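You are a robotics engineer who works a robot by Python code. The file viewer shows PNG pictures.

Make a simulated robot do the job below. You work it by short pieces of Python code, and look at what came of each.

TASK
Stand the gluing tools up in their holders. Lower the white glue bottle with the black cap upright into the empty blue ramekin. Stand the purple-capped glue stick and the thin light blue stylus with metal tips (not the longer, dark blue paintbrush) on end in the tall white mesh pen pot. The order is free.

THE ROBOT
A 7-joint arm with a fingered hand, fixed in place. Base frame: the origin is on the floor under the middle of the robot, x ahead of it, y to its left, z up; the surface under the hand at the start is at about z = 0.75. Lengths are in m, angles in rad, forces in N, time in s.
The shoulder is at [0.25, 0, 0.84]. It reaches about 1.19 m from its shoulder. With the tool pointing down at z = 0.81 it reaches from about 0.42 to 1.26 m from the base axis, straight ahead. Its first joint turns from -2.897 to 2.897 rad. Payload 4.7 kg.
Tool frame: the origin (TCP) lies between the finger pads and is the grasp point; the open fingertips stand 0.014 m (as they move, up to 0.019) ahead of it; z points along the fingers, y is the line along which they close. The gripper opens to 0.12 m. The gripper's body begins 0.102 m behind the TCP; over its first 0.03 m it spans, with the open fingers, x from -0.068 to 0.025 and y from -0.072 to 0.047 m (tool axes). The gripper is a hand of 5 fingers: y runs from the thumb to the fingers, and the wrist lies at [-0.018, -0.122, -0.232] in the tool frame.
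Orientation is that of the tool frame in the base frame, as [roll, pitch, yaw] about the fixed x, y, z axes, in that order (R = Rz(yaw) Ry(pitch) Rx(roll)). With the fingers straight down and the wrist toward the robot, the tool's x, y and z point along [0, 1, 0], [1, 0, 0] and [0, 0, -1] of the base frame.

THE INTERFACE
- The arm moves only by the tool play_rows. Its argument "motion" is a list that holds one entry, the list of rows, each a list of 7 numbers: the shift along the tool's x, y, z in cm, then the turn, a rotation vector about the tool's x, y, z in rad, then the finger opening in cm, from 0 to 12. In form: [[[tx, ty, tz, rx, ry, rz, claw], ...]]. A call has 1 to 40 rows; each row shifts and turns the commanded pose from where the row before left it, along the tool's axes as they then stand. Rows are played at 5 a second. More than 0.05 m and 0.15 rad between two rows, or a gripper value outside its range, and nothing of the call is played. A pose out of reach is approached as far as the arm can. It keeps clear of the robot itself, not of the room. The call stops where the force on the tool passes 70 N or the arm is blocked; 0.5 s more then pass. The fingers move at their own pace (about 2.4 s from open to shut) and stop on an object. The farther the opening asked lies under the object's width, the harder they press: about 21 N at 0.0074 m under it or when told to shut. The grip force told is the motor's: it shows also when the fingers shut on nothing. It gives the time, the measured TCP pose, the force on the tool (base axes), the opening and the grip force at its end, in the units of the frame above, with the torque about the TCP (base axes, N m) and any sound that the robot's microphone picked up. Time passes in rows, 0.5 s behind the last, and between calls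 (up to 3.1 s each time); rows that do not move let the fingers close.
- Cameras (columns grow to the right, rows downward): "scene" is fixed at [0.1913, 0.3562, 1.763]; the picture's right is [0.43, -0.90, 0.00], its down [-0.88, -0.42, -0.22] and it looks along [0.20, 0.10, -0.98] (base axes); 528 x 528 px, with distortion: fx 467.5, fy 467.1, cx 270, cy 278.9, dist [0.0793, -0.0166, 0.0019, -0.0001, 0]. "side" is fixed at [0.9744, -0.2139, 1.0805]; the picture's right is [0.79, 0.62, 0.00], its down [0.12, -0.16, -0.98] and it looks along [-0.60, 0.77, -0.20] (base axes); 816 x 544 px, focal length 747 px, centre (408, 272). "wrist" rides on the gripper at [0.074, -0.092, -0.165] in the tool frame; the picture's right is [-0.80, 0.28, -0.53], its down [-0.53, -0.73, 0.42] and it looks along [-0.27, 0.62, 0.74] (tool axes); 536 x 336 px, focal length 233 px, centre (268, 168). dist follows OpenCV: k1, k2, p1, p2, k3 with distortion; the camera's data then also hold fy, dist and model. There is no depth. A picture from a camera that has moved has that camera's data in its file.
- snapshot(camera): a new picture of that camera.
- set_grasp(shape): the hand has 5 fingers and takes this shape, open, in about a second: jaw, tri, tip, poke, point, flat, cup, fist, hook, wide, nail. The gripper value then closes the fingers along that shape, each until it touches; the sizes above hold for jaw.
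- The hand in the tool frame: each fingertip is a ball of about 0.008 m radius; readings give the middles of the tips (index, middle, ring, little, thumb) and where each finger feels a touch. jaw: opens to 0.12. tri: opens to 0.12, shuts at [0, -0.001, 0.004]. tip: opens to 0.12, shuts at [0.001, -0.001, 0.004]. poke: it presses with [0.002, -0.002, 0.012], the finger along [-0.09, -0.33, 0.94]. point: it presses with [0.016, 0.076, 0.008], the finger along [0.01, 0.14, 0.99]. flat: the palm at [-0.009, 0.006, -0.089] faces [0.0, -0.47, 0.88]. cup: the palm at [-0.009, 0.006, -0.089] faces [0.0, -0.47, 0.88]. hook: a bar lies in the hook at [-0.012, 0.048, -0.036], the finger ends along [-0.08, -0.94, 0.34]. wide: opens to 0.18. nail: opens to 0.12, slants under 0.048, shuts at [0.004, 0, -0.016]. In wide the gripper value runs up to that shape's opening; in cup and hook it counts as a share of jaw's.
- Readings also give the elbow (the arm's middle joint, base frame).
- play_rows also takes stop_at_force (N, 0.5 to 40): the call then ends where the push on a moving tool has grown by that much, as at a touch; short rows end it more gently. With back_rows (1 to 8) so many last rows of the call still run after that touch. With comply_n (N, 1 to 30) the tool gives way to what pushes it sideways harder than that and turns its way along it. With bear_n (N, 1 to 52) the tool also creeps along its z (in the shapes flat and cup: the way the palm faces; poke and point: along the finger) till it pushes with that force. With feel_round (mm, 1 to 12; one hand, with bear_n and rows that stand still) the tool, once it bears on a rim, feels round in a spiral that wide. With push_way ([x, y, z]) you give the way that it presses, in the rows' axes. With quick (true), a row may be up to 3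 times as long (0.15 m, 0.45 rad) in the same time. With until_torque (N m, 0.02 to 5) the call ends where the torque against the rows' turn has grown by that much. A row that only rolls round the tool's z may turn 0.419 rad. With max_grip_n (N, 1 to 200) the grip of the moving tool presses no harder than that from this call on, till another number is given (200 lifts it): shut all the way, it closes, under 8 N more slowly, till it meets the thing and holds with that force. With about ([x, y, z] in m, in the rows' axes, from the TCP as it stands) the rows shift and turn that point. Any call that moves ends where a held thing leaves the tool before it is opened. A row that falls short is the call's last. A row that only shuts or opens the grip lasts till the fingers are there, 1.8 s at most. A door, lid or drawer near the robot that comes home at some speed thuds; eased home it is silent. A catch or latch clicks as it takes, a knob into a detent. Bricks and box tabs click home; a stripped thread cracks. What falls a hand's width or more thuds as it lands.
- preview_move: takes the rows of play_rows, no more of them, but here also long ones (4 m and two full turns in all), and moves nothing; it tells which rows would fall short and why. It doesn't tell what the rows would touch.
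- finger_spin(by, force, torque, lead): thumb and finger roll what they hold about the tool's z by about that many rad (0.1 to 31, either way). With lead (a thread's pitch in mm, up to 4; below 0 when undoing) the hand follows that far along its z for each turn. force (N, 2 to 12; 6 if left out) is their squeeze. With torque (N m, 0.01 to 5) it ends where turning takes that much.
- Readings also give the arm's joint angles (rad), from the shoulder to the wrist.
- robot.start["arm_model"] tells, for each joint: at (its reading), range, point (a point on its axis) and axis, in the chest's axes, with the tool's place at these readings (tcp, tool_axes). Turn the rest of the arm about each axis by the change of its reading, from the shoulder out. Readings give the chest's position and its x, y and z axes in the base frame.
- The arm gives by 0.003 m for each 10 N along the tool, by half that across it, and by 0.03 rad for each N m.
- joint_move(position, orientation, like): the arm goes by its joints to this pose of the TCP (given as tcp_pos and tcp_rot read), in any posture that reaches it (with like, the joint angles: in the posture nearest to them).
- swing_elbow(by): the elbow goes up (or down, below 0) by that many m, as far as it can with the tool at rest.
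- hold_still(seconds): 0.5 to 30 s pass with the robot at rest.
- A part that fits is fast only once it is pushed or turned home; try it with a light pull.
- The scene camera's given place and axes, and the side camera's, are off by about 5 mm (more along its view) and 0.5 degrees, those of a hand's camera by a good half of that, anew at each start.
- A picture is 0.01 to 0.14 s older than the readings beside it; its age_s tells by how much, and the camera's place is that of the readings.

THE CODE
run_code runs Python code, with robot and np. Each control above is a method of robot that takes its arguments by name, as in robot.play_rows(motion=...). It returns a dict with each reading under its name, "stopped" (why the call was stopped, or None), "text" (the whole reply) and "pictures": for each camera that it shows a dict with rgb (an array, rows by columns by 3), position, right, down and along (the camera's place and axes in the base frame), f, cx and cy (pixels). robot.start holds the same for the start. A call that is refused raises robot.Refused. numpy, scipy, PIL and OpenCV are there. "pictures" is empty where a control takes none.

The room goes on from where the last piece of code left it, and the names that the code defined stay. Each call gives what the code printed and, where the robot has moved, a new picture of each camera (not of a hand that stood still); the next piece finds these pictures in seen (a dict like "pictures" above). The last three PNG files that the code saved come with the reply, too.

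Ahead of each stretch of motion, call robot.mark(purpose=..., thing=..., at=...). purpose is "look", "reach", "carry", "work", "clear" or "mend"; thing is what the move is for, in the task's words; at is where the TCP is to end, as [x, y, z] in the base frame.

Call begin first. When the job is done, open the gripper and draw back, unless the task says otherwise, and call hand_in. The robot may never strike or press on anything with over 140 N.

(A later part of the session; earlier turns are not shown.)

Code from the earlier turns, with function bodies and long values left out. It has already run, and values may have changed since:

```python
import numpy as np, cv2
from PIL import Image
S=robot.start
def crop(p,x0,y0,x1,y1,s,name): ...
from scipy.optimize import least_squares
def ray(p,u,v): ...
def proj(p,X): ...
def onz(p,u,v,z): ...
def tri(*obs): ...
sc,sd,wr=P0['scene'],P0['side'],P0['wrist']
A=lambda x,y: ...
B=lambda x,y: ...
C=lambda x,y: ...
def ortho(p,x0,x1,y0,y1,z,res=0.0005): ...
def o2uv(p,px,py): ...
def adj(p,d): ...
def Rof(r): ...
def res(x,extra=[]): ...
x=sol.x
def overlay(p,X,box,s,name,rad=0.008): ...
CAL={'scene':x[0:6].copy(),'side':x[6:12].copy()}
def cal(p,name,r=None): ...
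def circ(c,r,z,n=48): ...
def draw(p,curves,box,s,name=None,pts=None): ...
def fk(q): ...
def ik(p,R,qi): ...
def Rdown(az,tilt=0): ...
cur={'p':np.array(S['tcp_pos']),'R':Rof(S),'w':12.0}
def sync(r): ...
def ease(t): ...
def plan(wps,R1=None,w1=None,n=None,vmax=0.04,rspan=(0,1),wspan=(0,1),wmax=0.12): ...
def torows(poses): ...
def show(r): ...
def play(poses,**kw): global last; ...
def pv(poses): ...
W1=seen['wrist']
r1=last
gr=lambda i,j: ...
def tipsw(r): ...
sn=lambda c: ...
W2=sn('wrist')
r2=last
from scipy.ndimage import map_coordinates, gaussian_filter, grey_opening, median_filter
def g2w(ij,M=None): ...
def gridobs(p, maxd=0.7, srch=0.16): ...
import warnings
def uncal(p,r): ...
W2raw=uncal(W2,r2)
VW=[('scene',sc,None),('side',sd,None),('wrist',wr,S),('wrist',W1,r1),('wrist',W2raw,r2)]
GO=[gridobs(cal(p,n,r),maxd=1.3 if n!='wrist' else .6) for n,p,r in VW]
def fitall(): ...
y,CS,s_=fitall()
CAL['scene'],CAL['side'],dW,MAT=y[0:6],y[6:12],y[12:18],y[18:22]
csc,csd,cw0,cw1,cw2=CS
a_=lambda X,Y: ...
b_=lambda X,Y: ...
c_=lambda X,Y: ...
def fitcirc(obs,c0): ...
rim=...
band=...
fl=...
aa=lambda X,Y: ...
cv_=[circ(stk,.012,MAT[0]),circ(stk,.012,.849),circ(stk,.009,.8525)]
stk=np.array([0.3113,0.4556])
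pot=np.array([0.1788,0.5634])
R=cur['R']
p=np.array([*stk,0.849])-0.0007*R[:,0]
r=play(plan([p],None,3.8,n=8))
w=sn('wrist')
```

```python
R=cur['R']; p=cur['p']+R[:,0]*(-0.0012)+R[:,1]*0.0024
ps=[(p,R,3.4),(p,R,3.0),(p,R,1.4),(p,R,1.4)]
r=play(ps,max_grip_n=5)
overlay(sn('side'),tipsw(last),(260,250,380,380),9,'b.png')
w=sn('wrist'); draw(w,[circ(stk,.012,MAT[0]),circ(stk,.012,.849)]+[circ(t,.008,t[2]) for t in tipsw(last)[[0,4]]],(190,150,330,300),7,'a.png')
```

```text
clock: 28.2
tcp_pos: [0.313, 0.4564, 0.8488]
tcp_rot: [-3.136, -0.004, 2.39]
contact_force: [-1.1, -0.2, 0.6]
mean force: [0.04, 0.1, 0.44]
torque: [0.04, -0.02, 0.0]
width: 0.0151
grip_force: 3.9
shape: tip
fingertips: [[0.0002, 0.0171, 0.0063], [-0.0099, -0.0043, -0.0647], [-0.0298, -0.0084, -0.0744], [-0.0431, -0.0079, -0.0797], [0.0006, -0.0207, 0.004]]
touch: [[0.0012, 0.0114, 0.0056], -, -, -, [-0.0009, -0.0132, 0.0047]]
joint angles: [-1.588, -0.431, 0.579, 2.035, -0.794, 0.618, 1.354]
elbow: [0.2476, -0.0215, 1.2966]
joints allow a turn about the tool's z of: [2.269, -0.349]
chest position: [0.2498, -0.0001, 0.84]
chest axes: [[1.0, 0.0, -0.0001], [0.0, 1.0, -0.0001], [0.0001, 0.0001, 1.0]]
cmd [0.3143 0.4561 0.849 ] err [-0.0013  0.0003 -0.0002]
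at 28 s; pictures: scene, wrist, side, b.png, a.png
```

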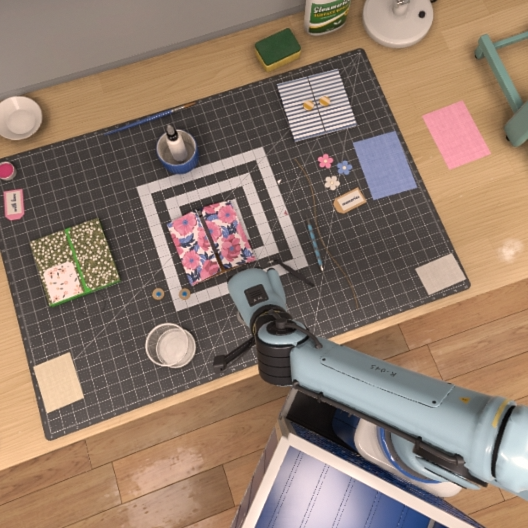

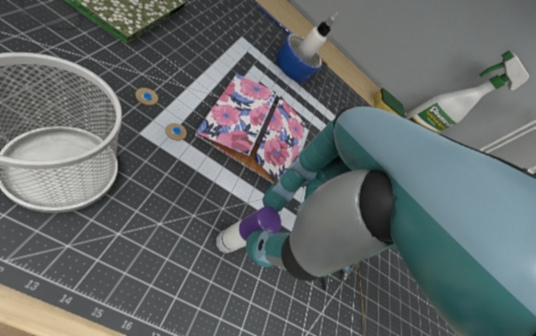

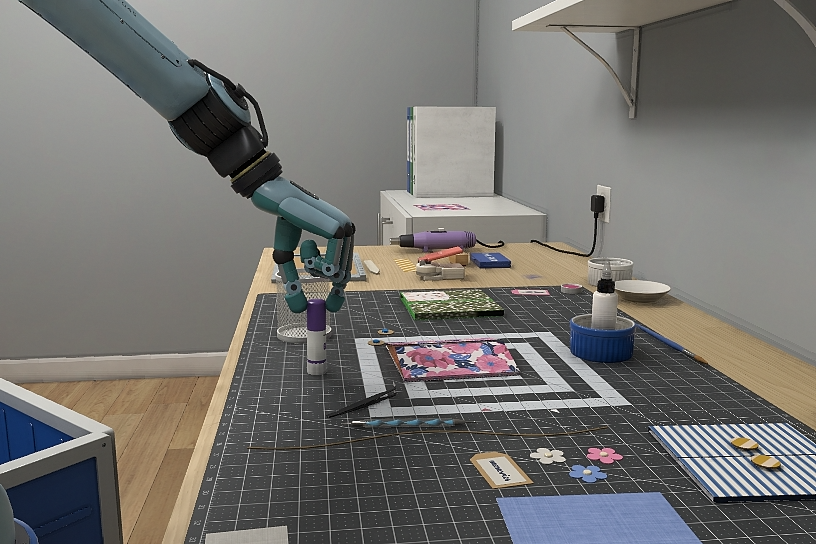

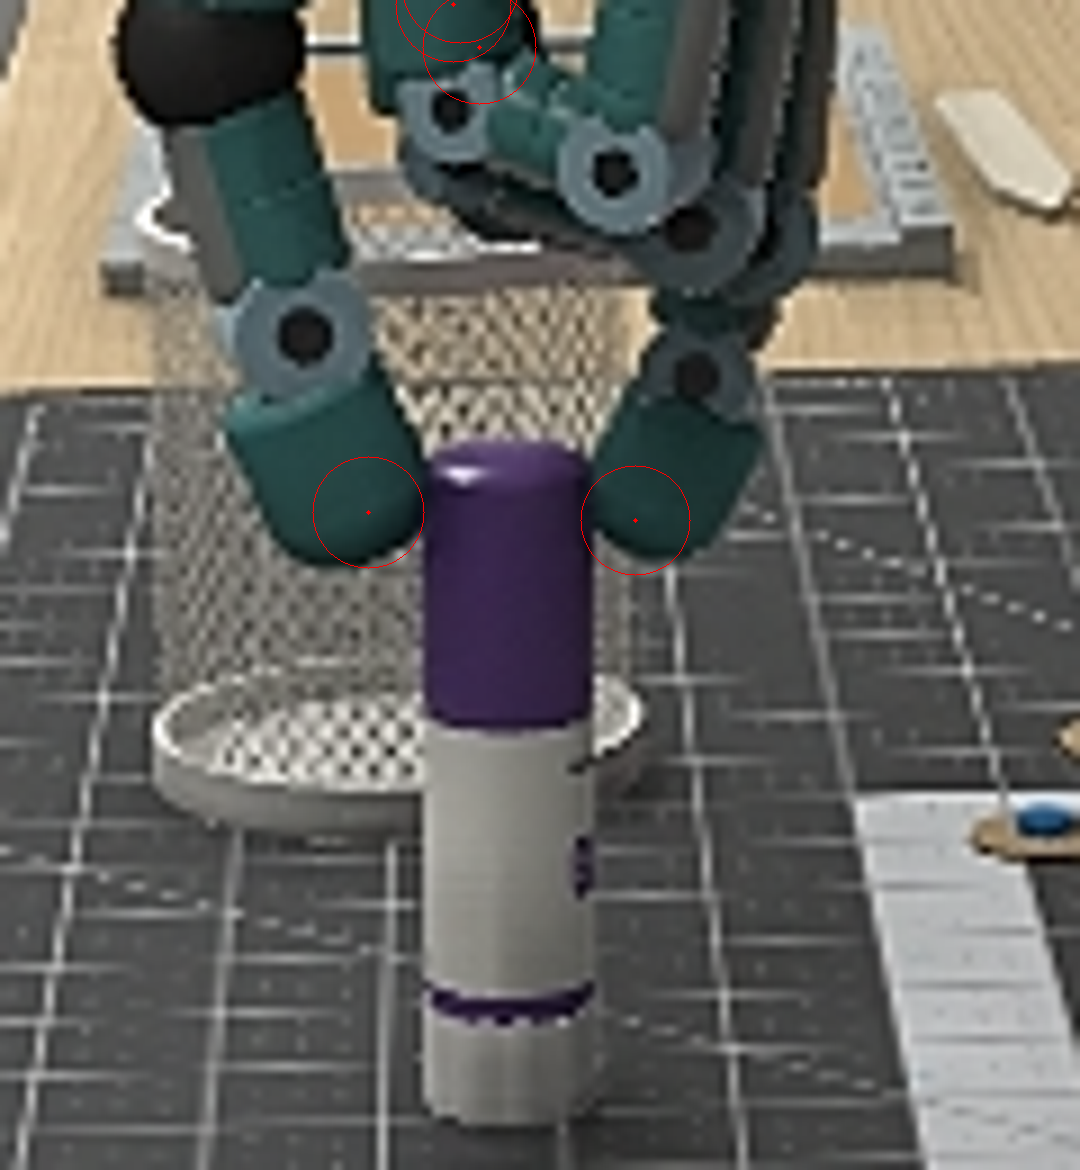

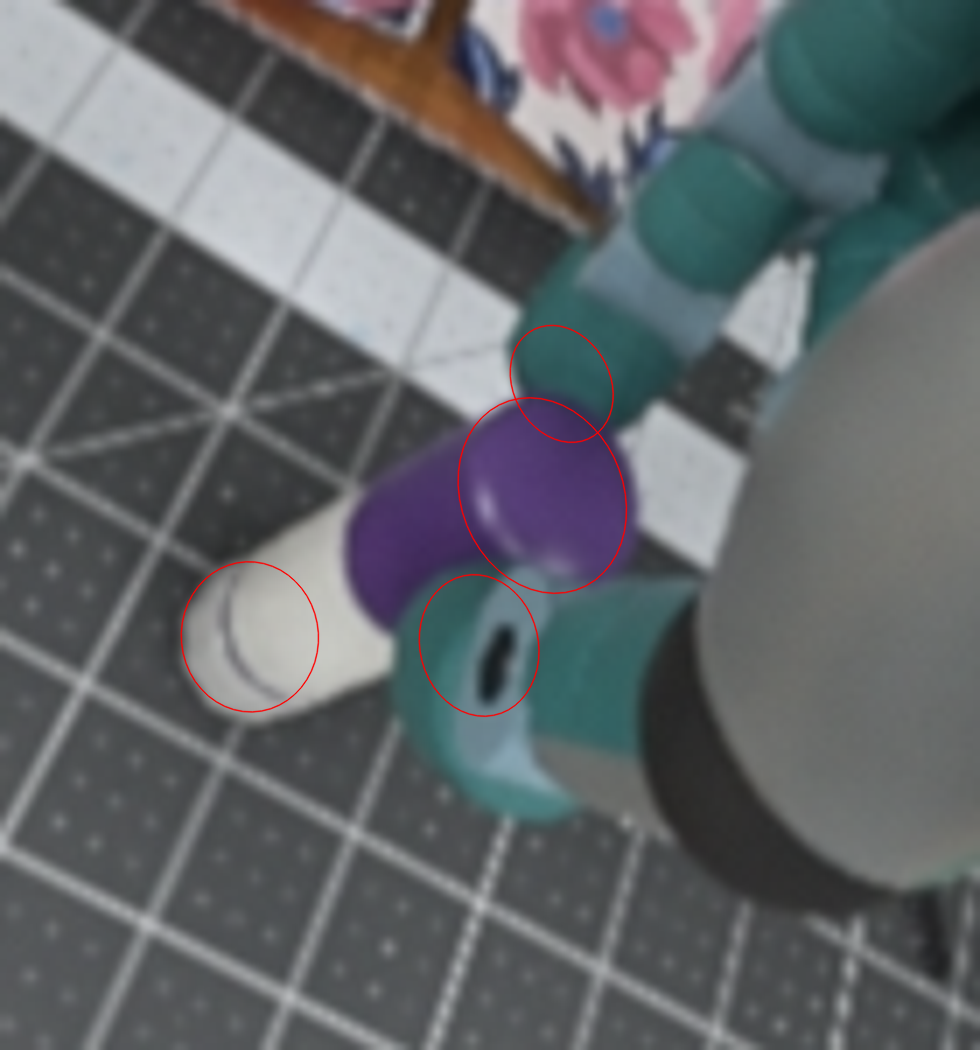

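```python
Rp=Rdown(55); tp=pot+0.003*Rp[:2,1]
robot.mark(purpose='carry',thing='purple-capped glue stick',at=[*tp,0.853])
cur['w']=1.0
p=cur['p'].copy(); d=tp-p[:2]
ps=plan([[*(p[:2]+0.02*d),0.89],[*(p[:2]+0.25*d),0.955],[*(p[:2]+0.7*d),0.972],[*tp,0.957]],Rp,1.0,vmax=0.028,rspan=(0.2,1))
print(len(ps)); r=play(ps)
def stickcurves(r,off=(0.0003,-0.0015)):
    R=Rof(r);c=np.array(r['tcp_pos'])+R[:,0]*off[0]+R[:,1]*off[1]; return [circ(c,.012,c[2]+0.0002),circ(c,.012,c[2]-0.8488+MAT[0])]
cv_=stickcurves(last)+[circ(pot,.0395,.8535),circ(pot,.0398,.7658)]
draw(sn('side'),cv_,(240,160,370,350),6,'b.png'); draw(sn('wrist'),cv_,(150,160,320,320),6,'a.png')
```

```text
14
clock: 31.4
tcp_pos: [0.18, 0.5663, 0.9587]
tcp_rot: [-3.14, 0.002, 2.524]
contact_force: [0.5, 0.5, -0.4]
torque: [0.01, 0.0, 0.0]
width: 0.0181
grip_force: 4.8
shape: tip
fingertips: [[-0.0003, 0.0168, 0.0057], [-0.0104, -0.0028, -0.0673], [-0.03, -0.0059, -0.0758], [-0.0437, -0.0077, -0.082], [-0.0001, -0.0202, 0.0039]]
touch: [[0.001, 0.0108, 0.0052], -, -, -, [-0.0011, -0.0131, 0.004]]
joint angles: [-1.84, -0.182, 0.421, 1.7, -0.653, 0.873, 1.23]
elbow: [0.2352, 0.0526, 1.3057]
joints allow a turn about the tool's z of: [2.094, -3.665]
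chest position: [0.2498, -0.0001, 0.84]
chest axes: [[1.0, 0.0, -0.0001], [0.0, 1.0, -0.0001], [0.0001, 0.0001, 1.0]]
cmd [0.1805 0.5659 0.957 ] err [-0.0005  0.0004  0.0017]
at 31 s; pictures: scene, wrist, side, b.png, a.png
```

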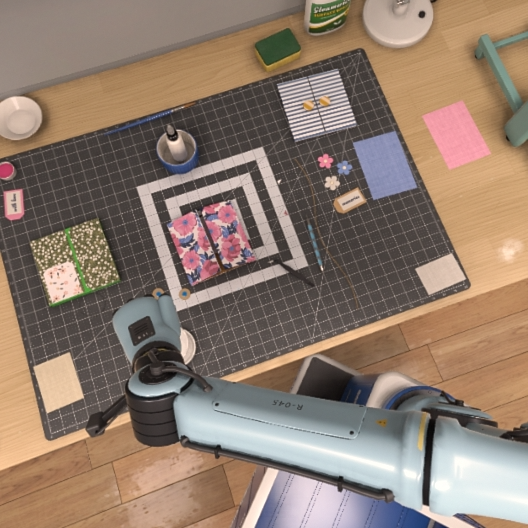

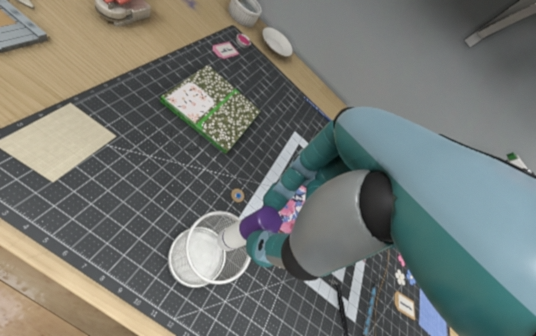

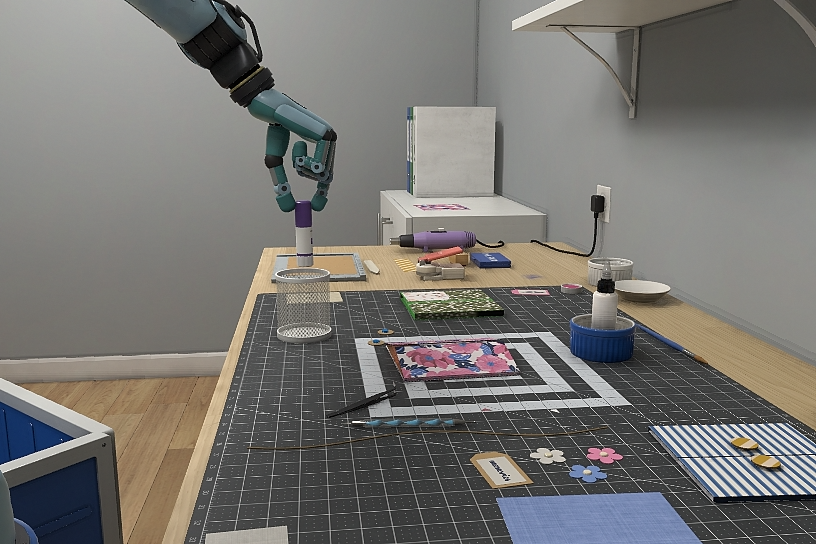

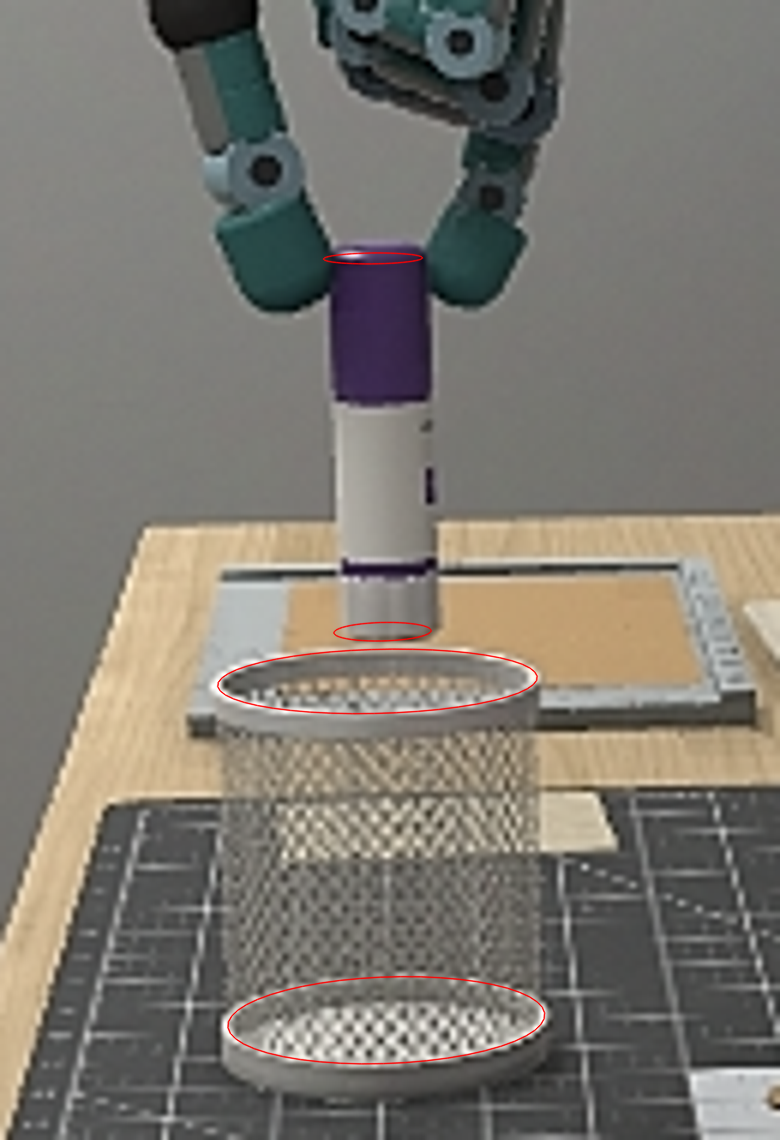

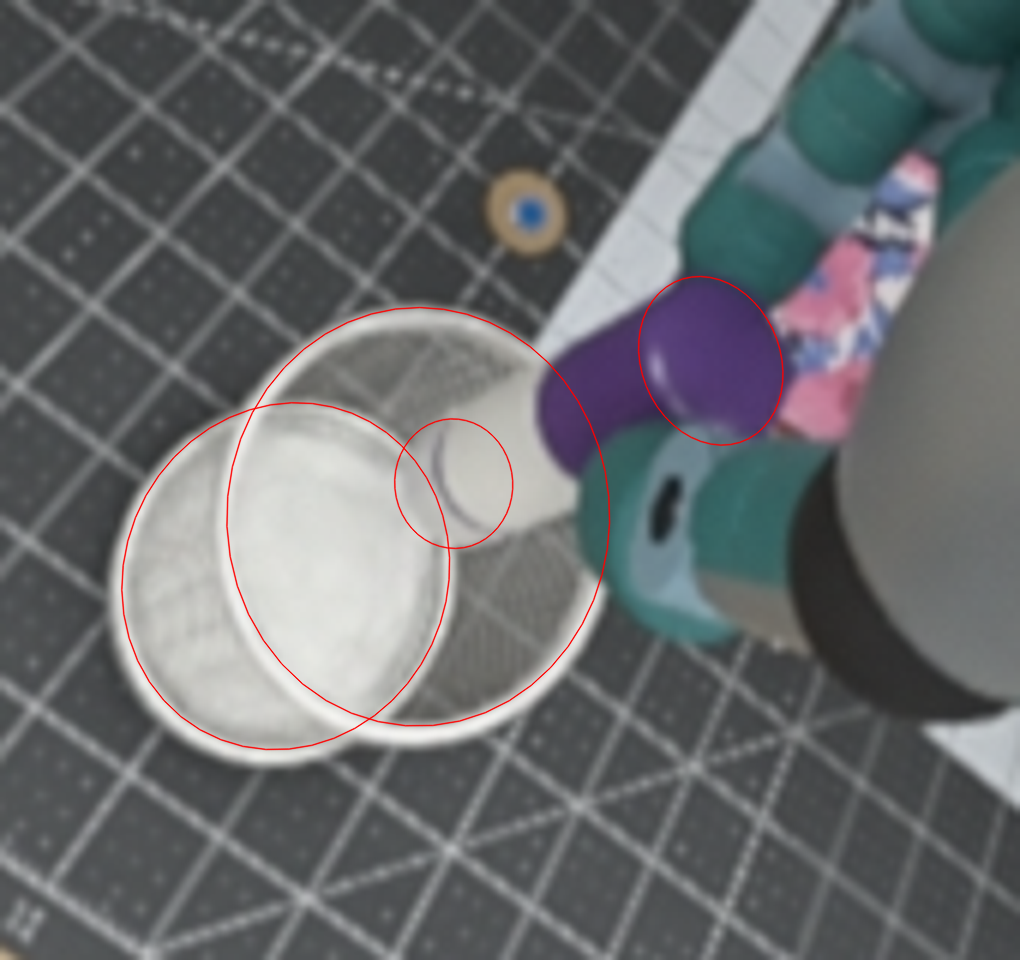

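```python
tp2=tp-0.001*Rp[:2,1]
r=play(plan([[*tp2,0.860]],n=7))
draw(sn('side'),stickcurves(last)+[circ(pot,.0395,.8535),circ(pot,.036,.7603)],(255,225,355,350),9,'b.png'); draw(sn('wrist'),[circ(pot,.0395,.8535)],(160,140,340,310),6,'a.png')
```

```text
clock: 33.3
tcp_pos: [0.1786, 0.5653, 0.8607]
tcp_rot: [-3.14, 0.0, 2.524]
contact_force: [-0.5, -0.5, -0.5]
torque: [0.0, -0.01, 0.02]
width: 0.0181
grip_force: 4.5
shape: tip
fingertips: [[-0.0003, 0.0168, 0.0057], [-0.0104, -0.0028, -0.0673], [-0.03, -0.0059, -0.0758], [-0.0437, -0.0077, -0.082], [-0.0001, -0.0202, 0.0039]]
touch: [[0.0009, 0.0109, 0.0044], -, -, -, [-0.0012, -0.0131, 0.0042]]
joint angles: [-1.841, -0.175, 0.548, 1.77, -0.784, 0.719, 1.419]
elbow: [0.2243, 0.0856, 1.2915]
joints allow a turn about the tool's z of: [2.094, -0.524]
chest position: [0.2498, -0.0001, 0.84]
chest axes: [[1.0, 0.0, -0.0001], [0.0, 1.0, -0.0001], [0.0001, 0.0001, 1.0]]
cmd [0.1799 0.565  0.86  ] err [-0.0013  0.0003  0.0007]
at 33 s; pictures: scene, wrist, side, b.png, a.png
```

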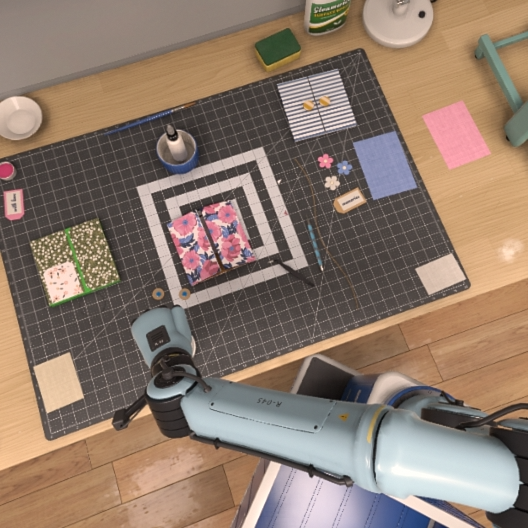

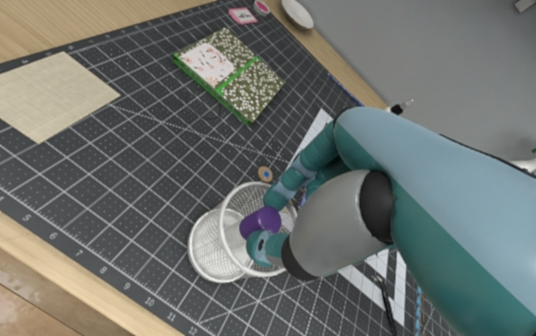

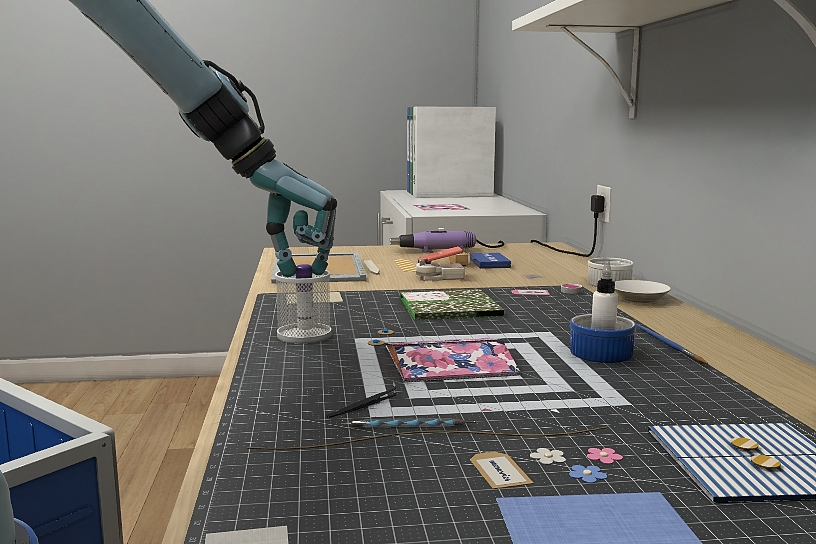

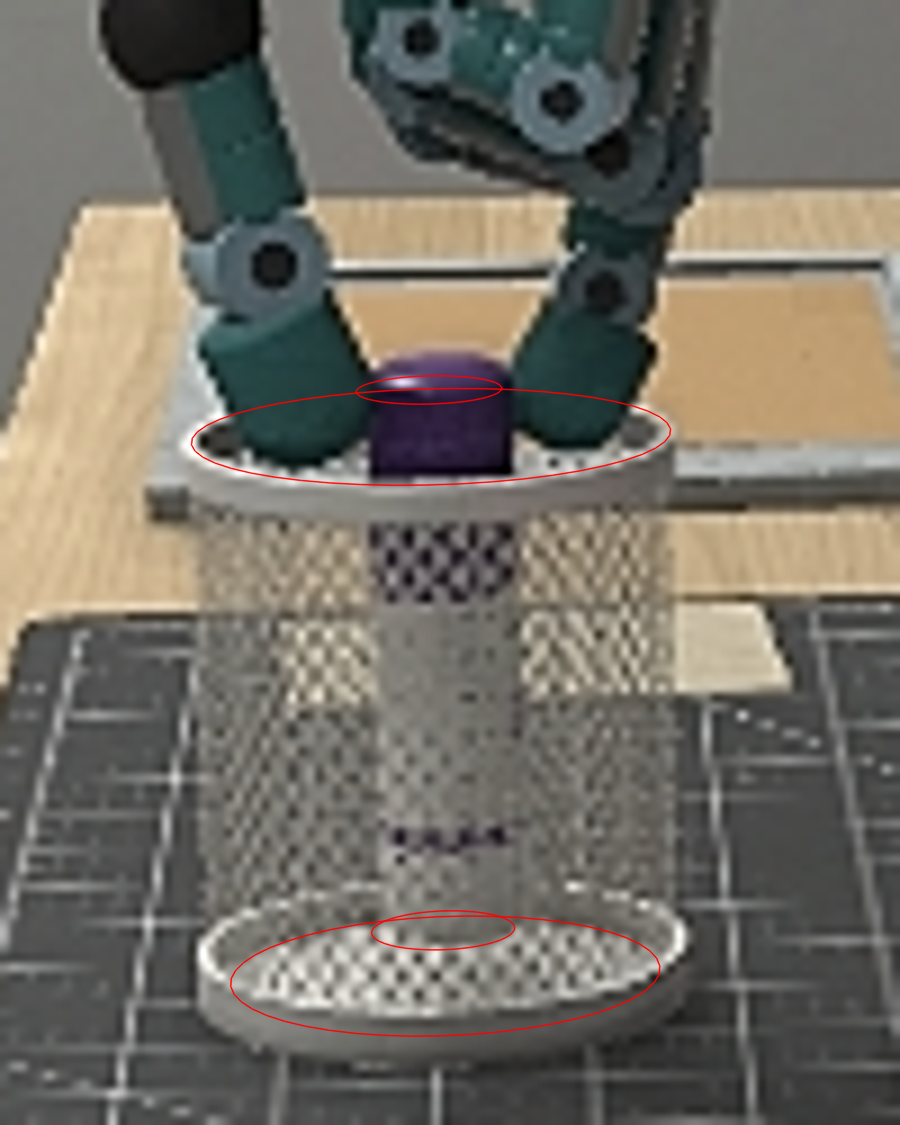

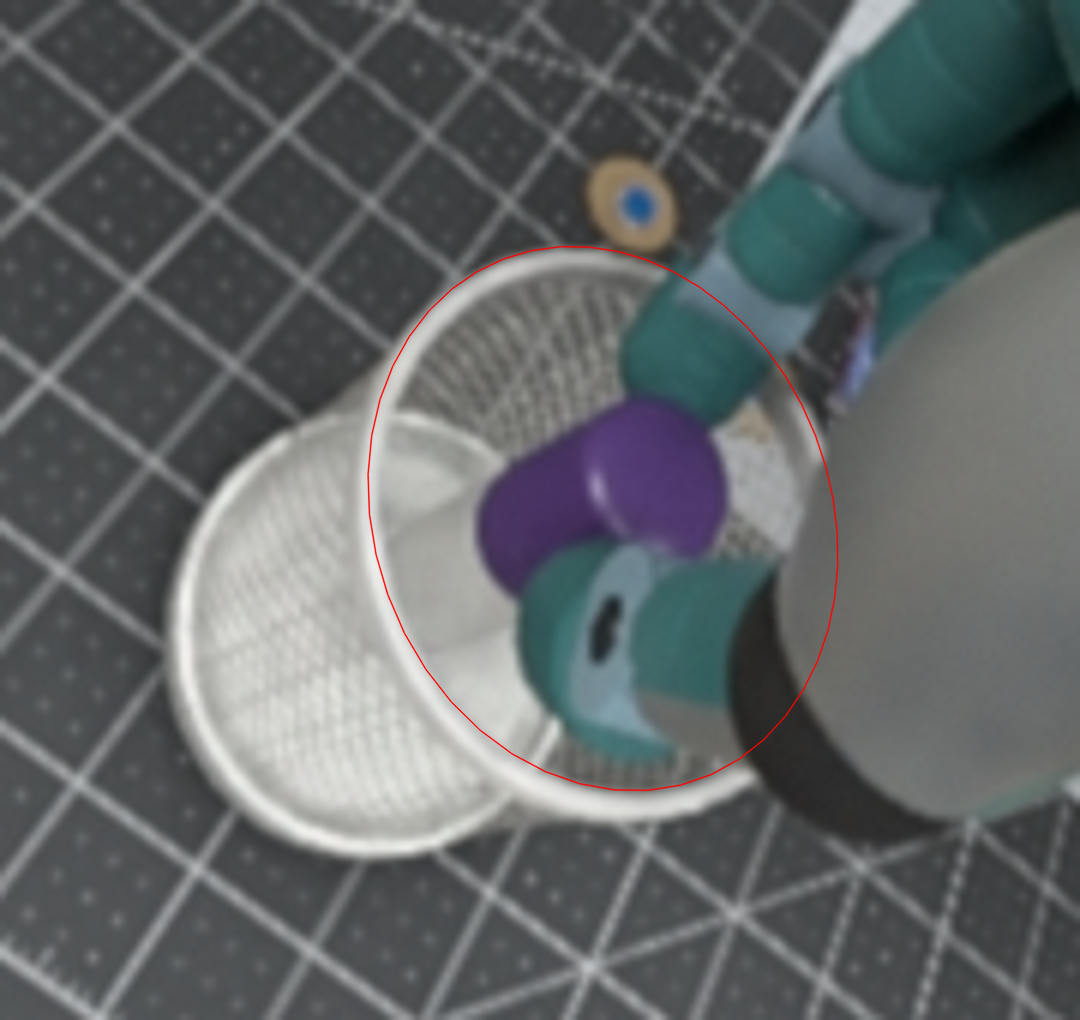

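```python
R=cur['R']
ps=[(np.array([*tp2,z]),R,1.0) for z in np.arange(0.8585,0.849,-0.0015)]
ps+=[ps[-1]]*2
r=play(ps,stop_at_force=1.5,back_rows=2)
draw(sn('side'),stickcurves(last)+[circ(pot,.0395,.8535)],(255,225,355,350),9,'b.png')
```

```text
clock: 35.6
tcp_pos: [0.1791, 0.5669, 0.8523]
tcp_rot: [-3.14, 0.0, 2.524]
contact_force: [0.5, 0.8, 0.4]
mean force: [-0.09, 0.11, 0.87]
torque: [0.01, -0.03, 0.0]
width: 0.0181
grip_force: 4.8
shape: tip
fingertips: [[-0.0003, 0.0168, 0.0057], [-0.0104, -0.0028, -0.0673], [-0.03, -0.0059, -0.0758], [-0.0437, -0.0077, -0.082], [-0.0001, -0.0202, 0.0039]]
touch: [[0.001, 0.0109, 0.005], -, -, -, [-0.001, -0.0122, 0.0046]]
joint angles: [-1.843, -0.171, 0.56, 1.77, -0.796, 0.709, 1.438]
elbow: [0.2253, 0.085, 1.29]
joints allow a turn about the tool's z of: [2.094, -0.524]
a touch in row 8; it went on from row 9
chest position: [0.2498, -0.0001, 0.84]
chest axes: [[1.0, 0.0, -0.0001], [0.0, 1.0, -0.0001], [0.0001, 0.0001, 1.0]]
cmd [0.1799 0.565  0.8495] err [-0.0008  0.0019  0.0028]
at 36 s; pictures: scene, wrist, side, b.png
```

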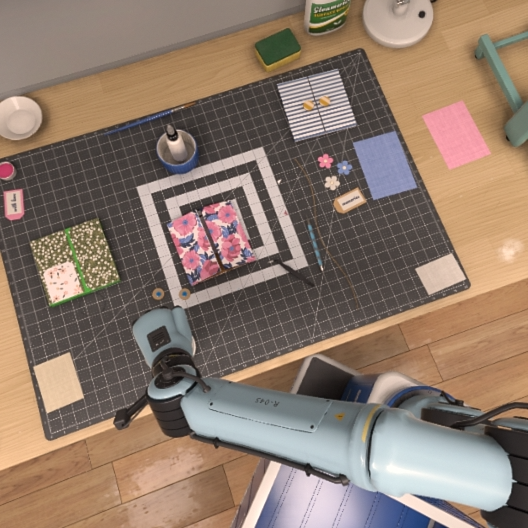

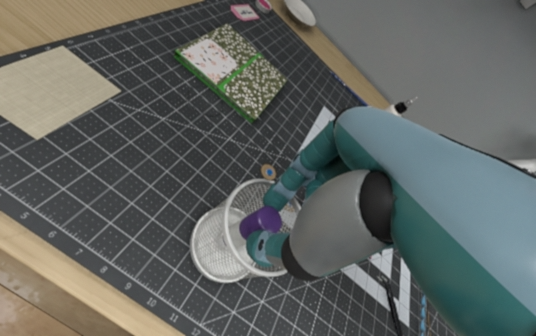

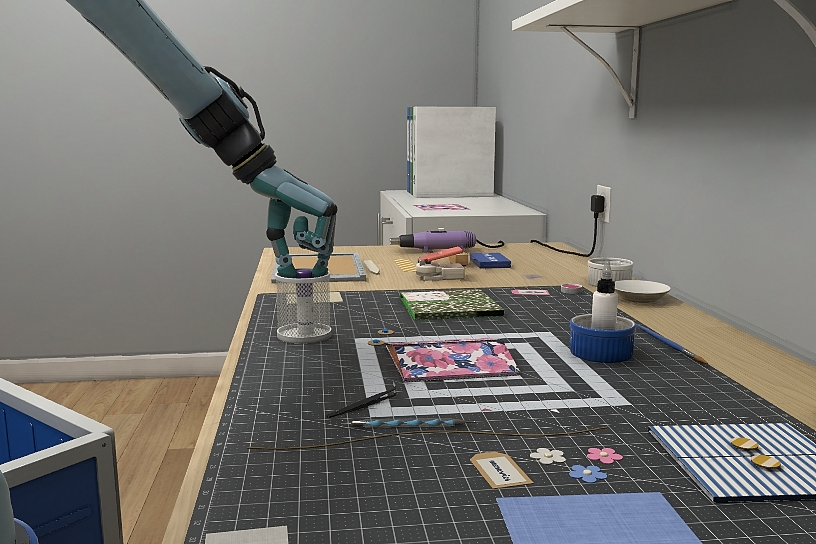

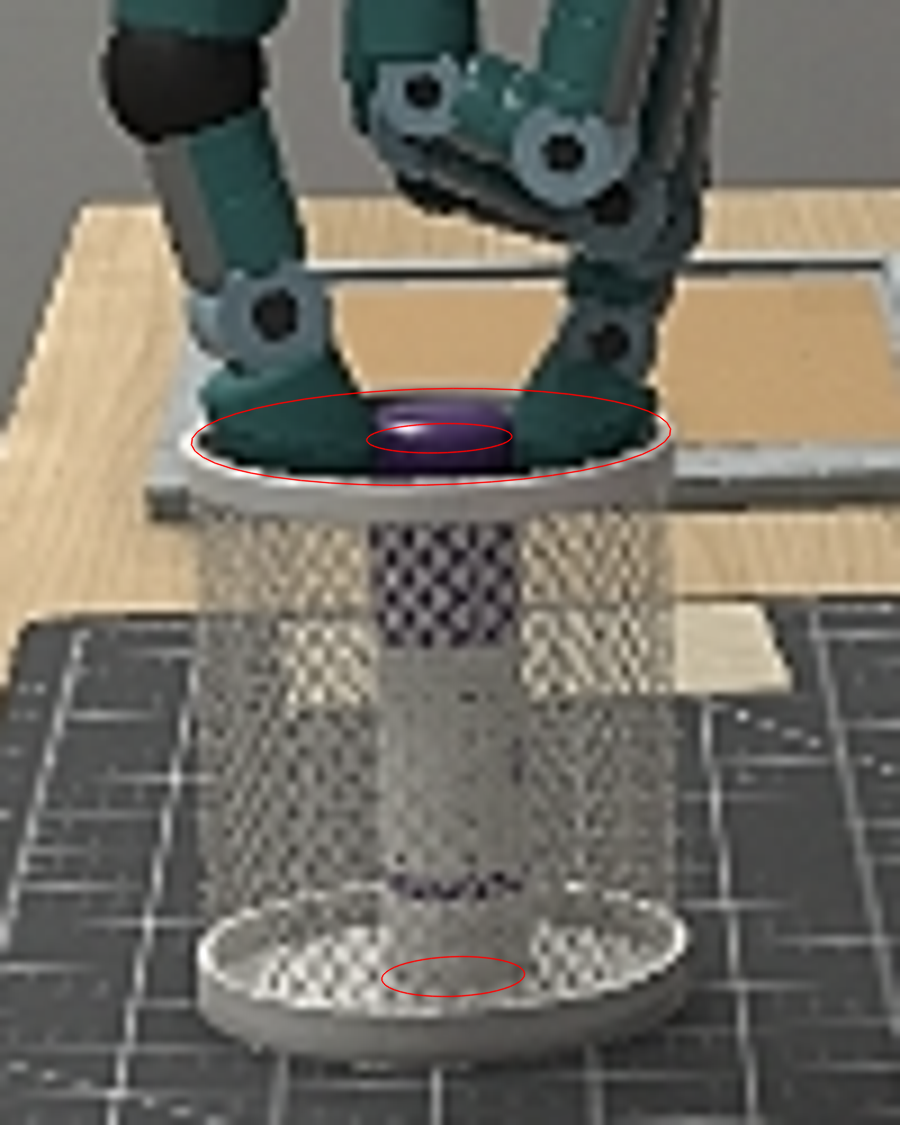

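```python
sync(last); cur['R']=Rp
p=cur['p'].copy();R=cur['R']
robot.mark(purpose='clear',thing='purple-capped glue stick',at=[p[0],p[1],0.90])
ps=[(p,R,2.6),(p,R,2.6),(p+[0,0,.003],R,2.6),(p+[0,0,.010],R,2.6),(p+[0,0,.022],R,3.0),(p+[0,0,.038],R,3.6),(p+[0,0,.048],R,4.0)]
r=play(ps)
draw(sn('side'),[circ(pot,.0395,.8535)],(255,225,355,350),9,'b.png')
a0=lambda X,Y:(cw0,X/7-.5,100+Y/7-.5); b0=lambda X,Y:(csd,320+X/7-.5,390+Y/7-.5); c0=lambda X,Y:(csc,290+X/12-.5,205+Y/12-.5)
print('far ball',tri(a0(129,197),b0(1082,221)))
print('far blue end',tri(a0(125,288),b0(935,225),c0(229,236)))
print('near blue end',tri(a0(108,745),b0(318,231),c0(372,722)))
print('near ferrule end',tri(a0(105,815),b0(224,229),c0(391,797)))
print('near tip',onz(*a0(104,872),0.760))
for X,Y in [(243,330),(240,440),(285,590),(255,250)]: print('string',onz(*a0(X,Y),0.7567).round(4))
```

```text
clock: 38.3
tcp_pos: [0.1793, 0.5668, 0.9002]
tcp_rot: [-3.14, 0.0, 2.524]
contact_force: [0.6, -0.4, 0.4]
torque: [-0.03, -0.01, -0.05]
width: 0.0377
grip_force: 0.1
shape: tip
fingertips: [[0.0001, 0.0268, 0.0052], [-0.0111, -0.005, -0.0554], [-0.0305, -0.01, -0.0666], [-0.0434, -0.0092, -0.0731], [0.0004, -0.0285, 0.0029]]
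joint angles: [-1.841, -0.183, 0.497, 1.744, -0.721, 0.78, 1.335]
elbow: [0.2296, 0.0678, 1.2987]
joints allow a turn about the tool's z of: [2.094, -0.524]
chest position: [0.2498, -0.0001, 0.84]
chest axes: [[1.0, 0.0, -0.0001], [0.0, 1.0, -0.0001], [0.0001, 0.0001, 1.0]]
cmd [0.1791 0.5669 0.9003] err [ 0.0002 -0.0001 -0.0001]
far ball (array([0.5663, 0.4365, 0.7605]), [0.0, 0.0])
far blue end (array([0.5491, 0.4224, 0.7603]), [0.0006, 0.0006, 0.0002])
near blue end (array([0.4749, 0.3606, 0.7601]), [0.0002, 0.0009, 0.0007])
near ferrule end (array([0.4639, 0.3517, 0.7606]), [0.0005, 0.0006, 0.0011])
near tip [0.45629688 0.34502144 0.76      ]
string [0.5543 0.405  0.7567]
string [0.5344 0.3887 0.7567]
string [0.5126 0.3618 0.7567]
string [0.5703 0.4161 0.7567]
at 38 s; pictures: scene, wrist, side, b.png
```

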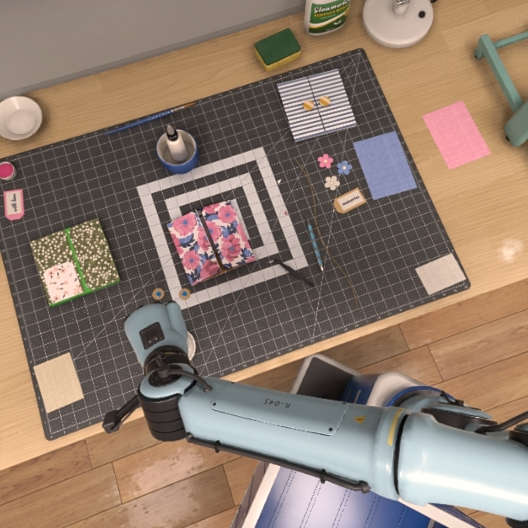

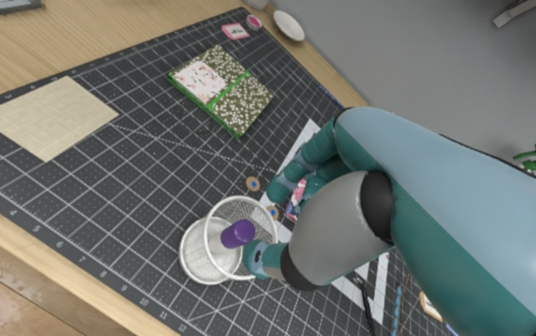

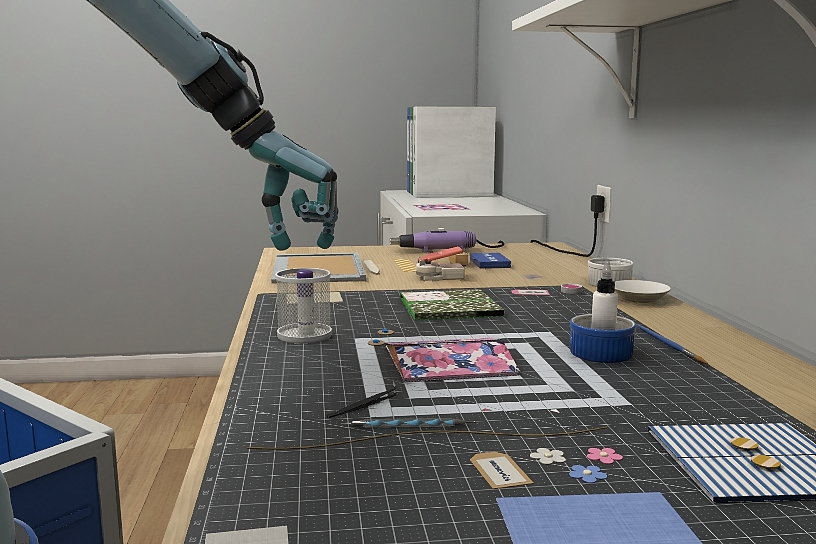

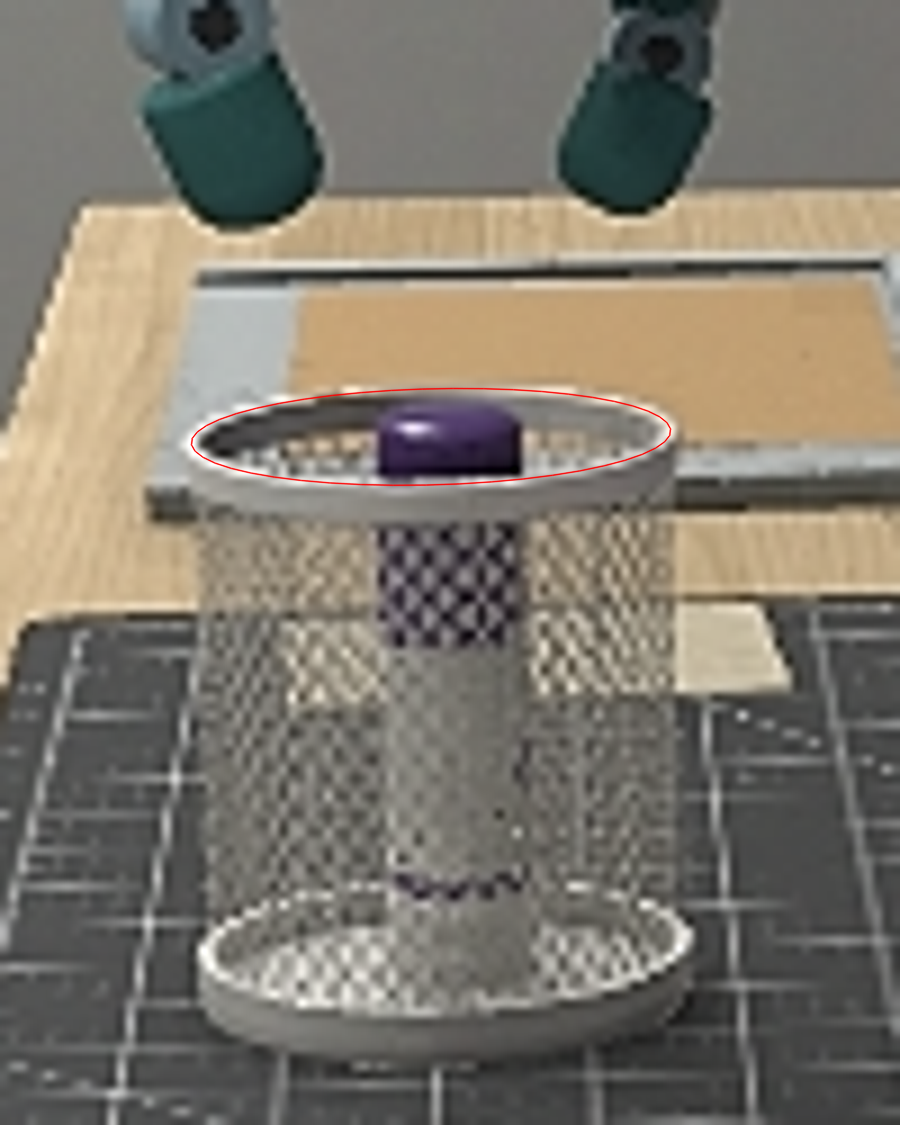

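```python
sA=np.array([0.4563,0.3450]); sB=np.array([0.5663,0.4365]); su=(sB-sA)/np.linalg.norm(sB-sA); saz=np.degrees(np.arctan2(su[1],su[0]))
g=sA+0.111*su; Rs=Rdown(saz+90); print(saz,g)
gt=g-0.004*Rs[:2,0]
robot.mark(purpose='reach',thing='light blue stylus',at=[*gt,0.752])
r=robot.set_grasp(shape='nail'); show(r); cur['w']=12.0
p=cur['p'].copy(); d=gt-p[:2]
ps=plan([[*(p[:2]+0.3*d),0.90],[*(p[:2]+0.8*d),0.84],[*gt,0.778]],Rs,1.9,vmax=0.04,wspan=(0,0.8))
print(len(ps)); pv(ps); r=play(ps)
sty=[np.array([[*sA,.7603],[*sB,.7603]])]
overlay(sn('side'),tipsw(last),(385,330,505,450),9,'b.png')
W3raw=robot.snapshot(camera='wrist')['pictures']['wrist']; r3=last
draw(cal(W3raw,'wrist',r3),sty+[circ(t,.008,t[2]) for t in tipsw(last)[[0,4]]],(100,150,330,320),5,'a.png')
```

```text
39.754299714887466 [0.54163612 0.41598413]
clock: 39.2
tcp_pos: [0.1792, 0.5669, 0.9003]
tcp_rot: [-3.14, 0.0, 2.524]
contact_force: [-0.2, 0.0, 0.2]
torque: [0.03, -0.02, 0.0]
width: 0.1137
grip_force: 0.0
shape: nail
fingertips: [[0.0003, 0.0662, 0.0034], [-0.0111, -0.005, -0.0554], [-0.0305, -0.01, -0.0666], [-0.0434, -0.0092, -0.0731], [-0.0003, -0.068, 0.0025]]
joint angles: [-1.841, -0.183, 0.497, 1.744, -0.721, 0.782, 1.335]
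elbow: [0.2296, 0.0678, 1.2987]
chest position: [0.2498, -0.0001, 0.84]
chest axes: [[1.0, 0.0, -0.0001], [0.0, 1.0, -0.0001], [0.0001, 0.0001, 1.0]]
17
every row is in reach
fingertips at the last pose, as now bent (base frame): [[0.501, 0.467, 0.774], [0.554, 0.418, 0.834], [0.572, 0.428, 0.844], [0.583, 0.435, 0.851], [0.587, 0.363, 0.775]]
clock: 43.1
tcp_pos: [0.5431, 0.415, 0.7791]
tcp_rot: [3.142, -0.004, -2.455]
contact_force: [0.9, -0.1, 0.5]
torque: [0.0, -0.03, -0.01]
width: 0.0201
grip_force: 0.1
shape: nail
fingertips: [[0.0036, 0.0184, -0.0154], [-0.0111, -0.005, -0.0554], [-0.0292, -0.0089, -0.0668], [-0.0435, -0.0097, -0.0729], [0.003, -0.0192, -0.0178]]
joint angles: [-0.71, -0.115, 0.742, 1.637, 0.782, 1.025, -2.018]
elbow: [0.3633, 0.1014, 1.2556]
joints allow a turn about the tool's z of: [1.222, -1.571]
chest position: [0.2498, -0.0001, 0.84]
chest axes: [[1.0, 0.0, -0.0001], [0.0, 1.0, -0.0001], [0.0001, 0.0001, 1.0]]
cmd [0.5447 0.4185 0.778 ] err [-0.0016 -0.0035  0.0011]
at 43 s; pictures: scene, wrist, side, b.png, a.png
```

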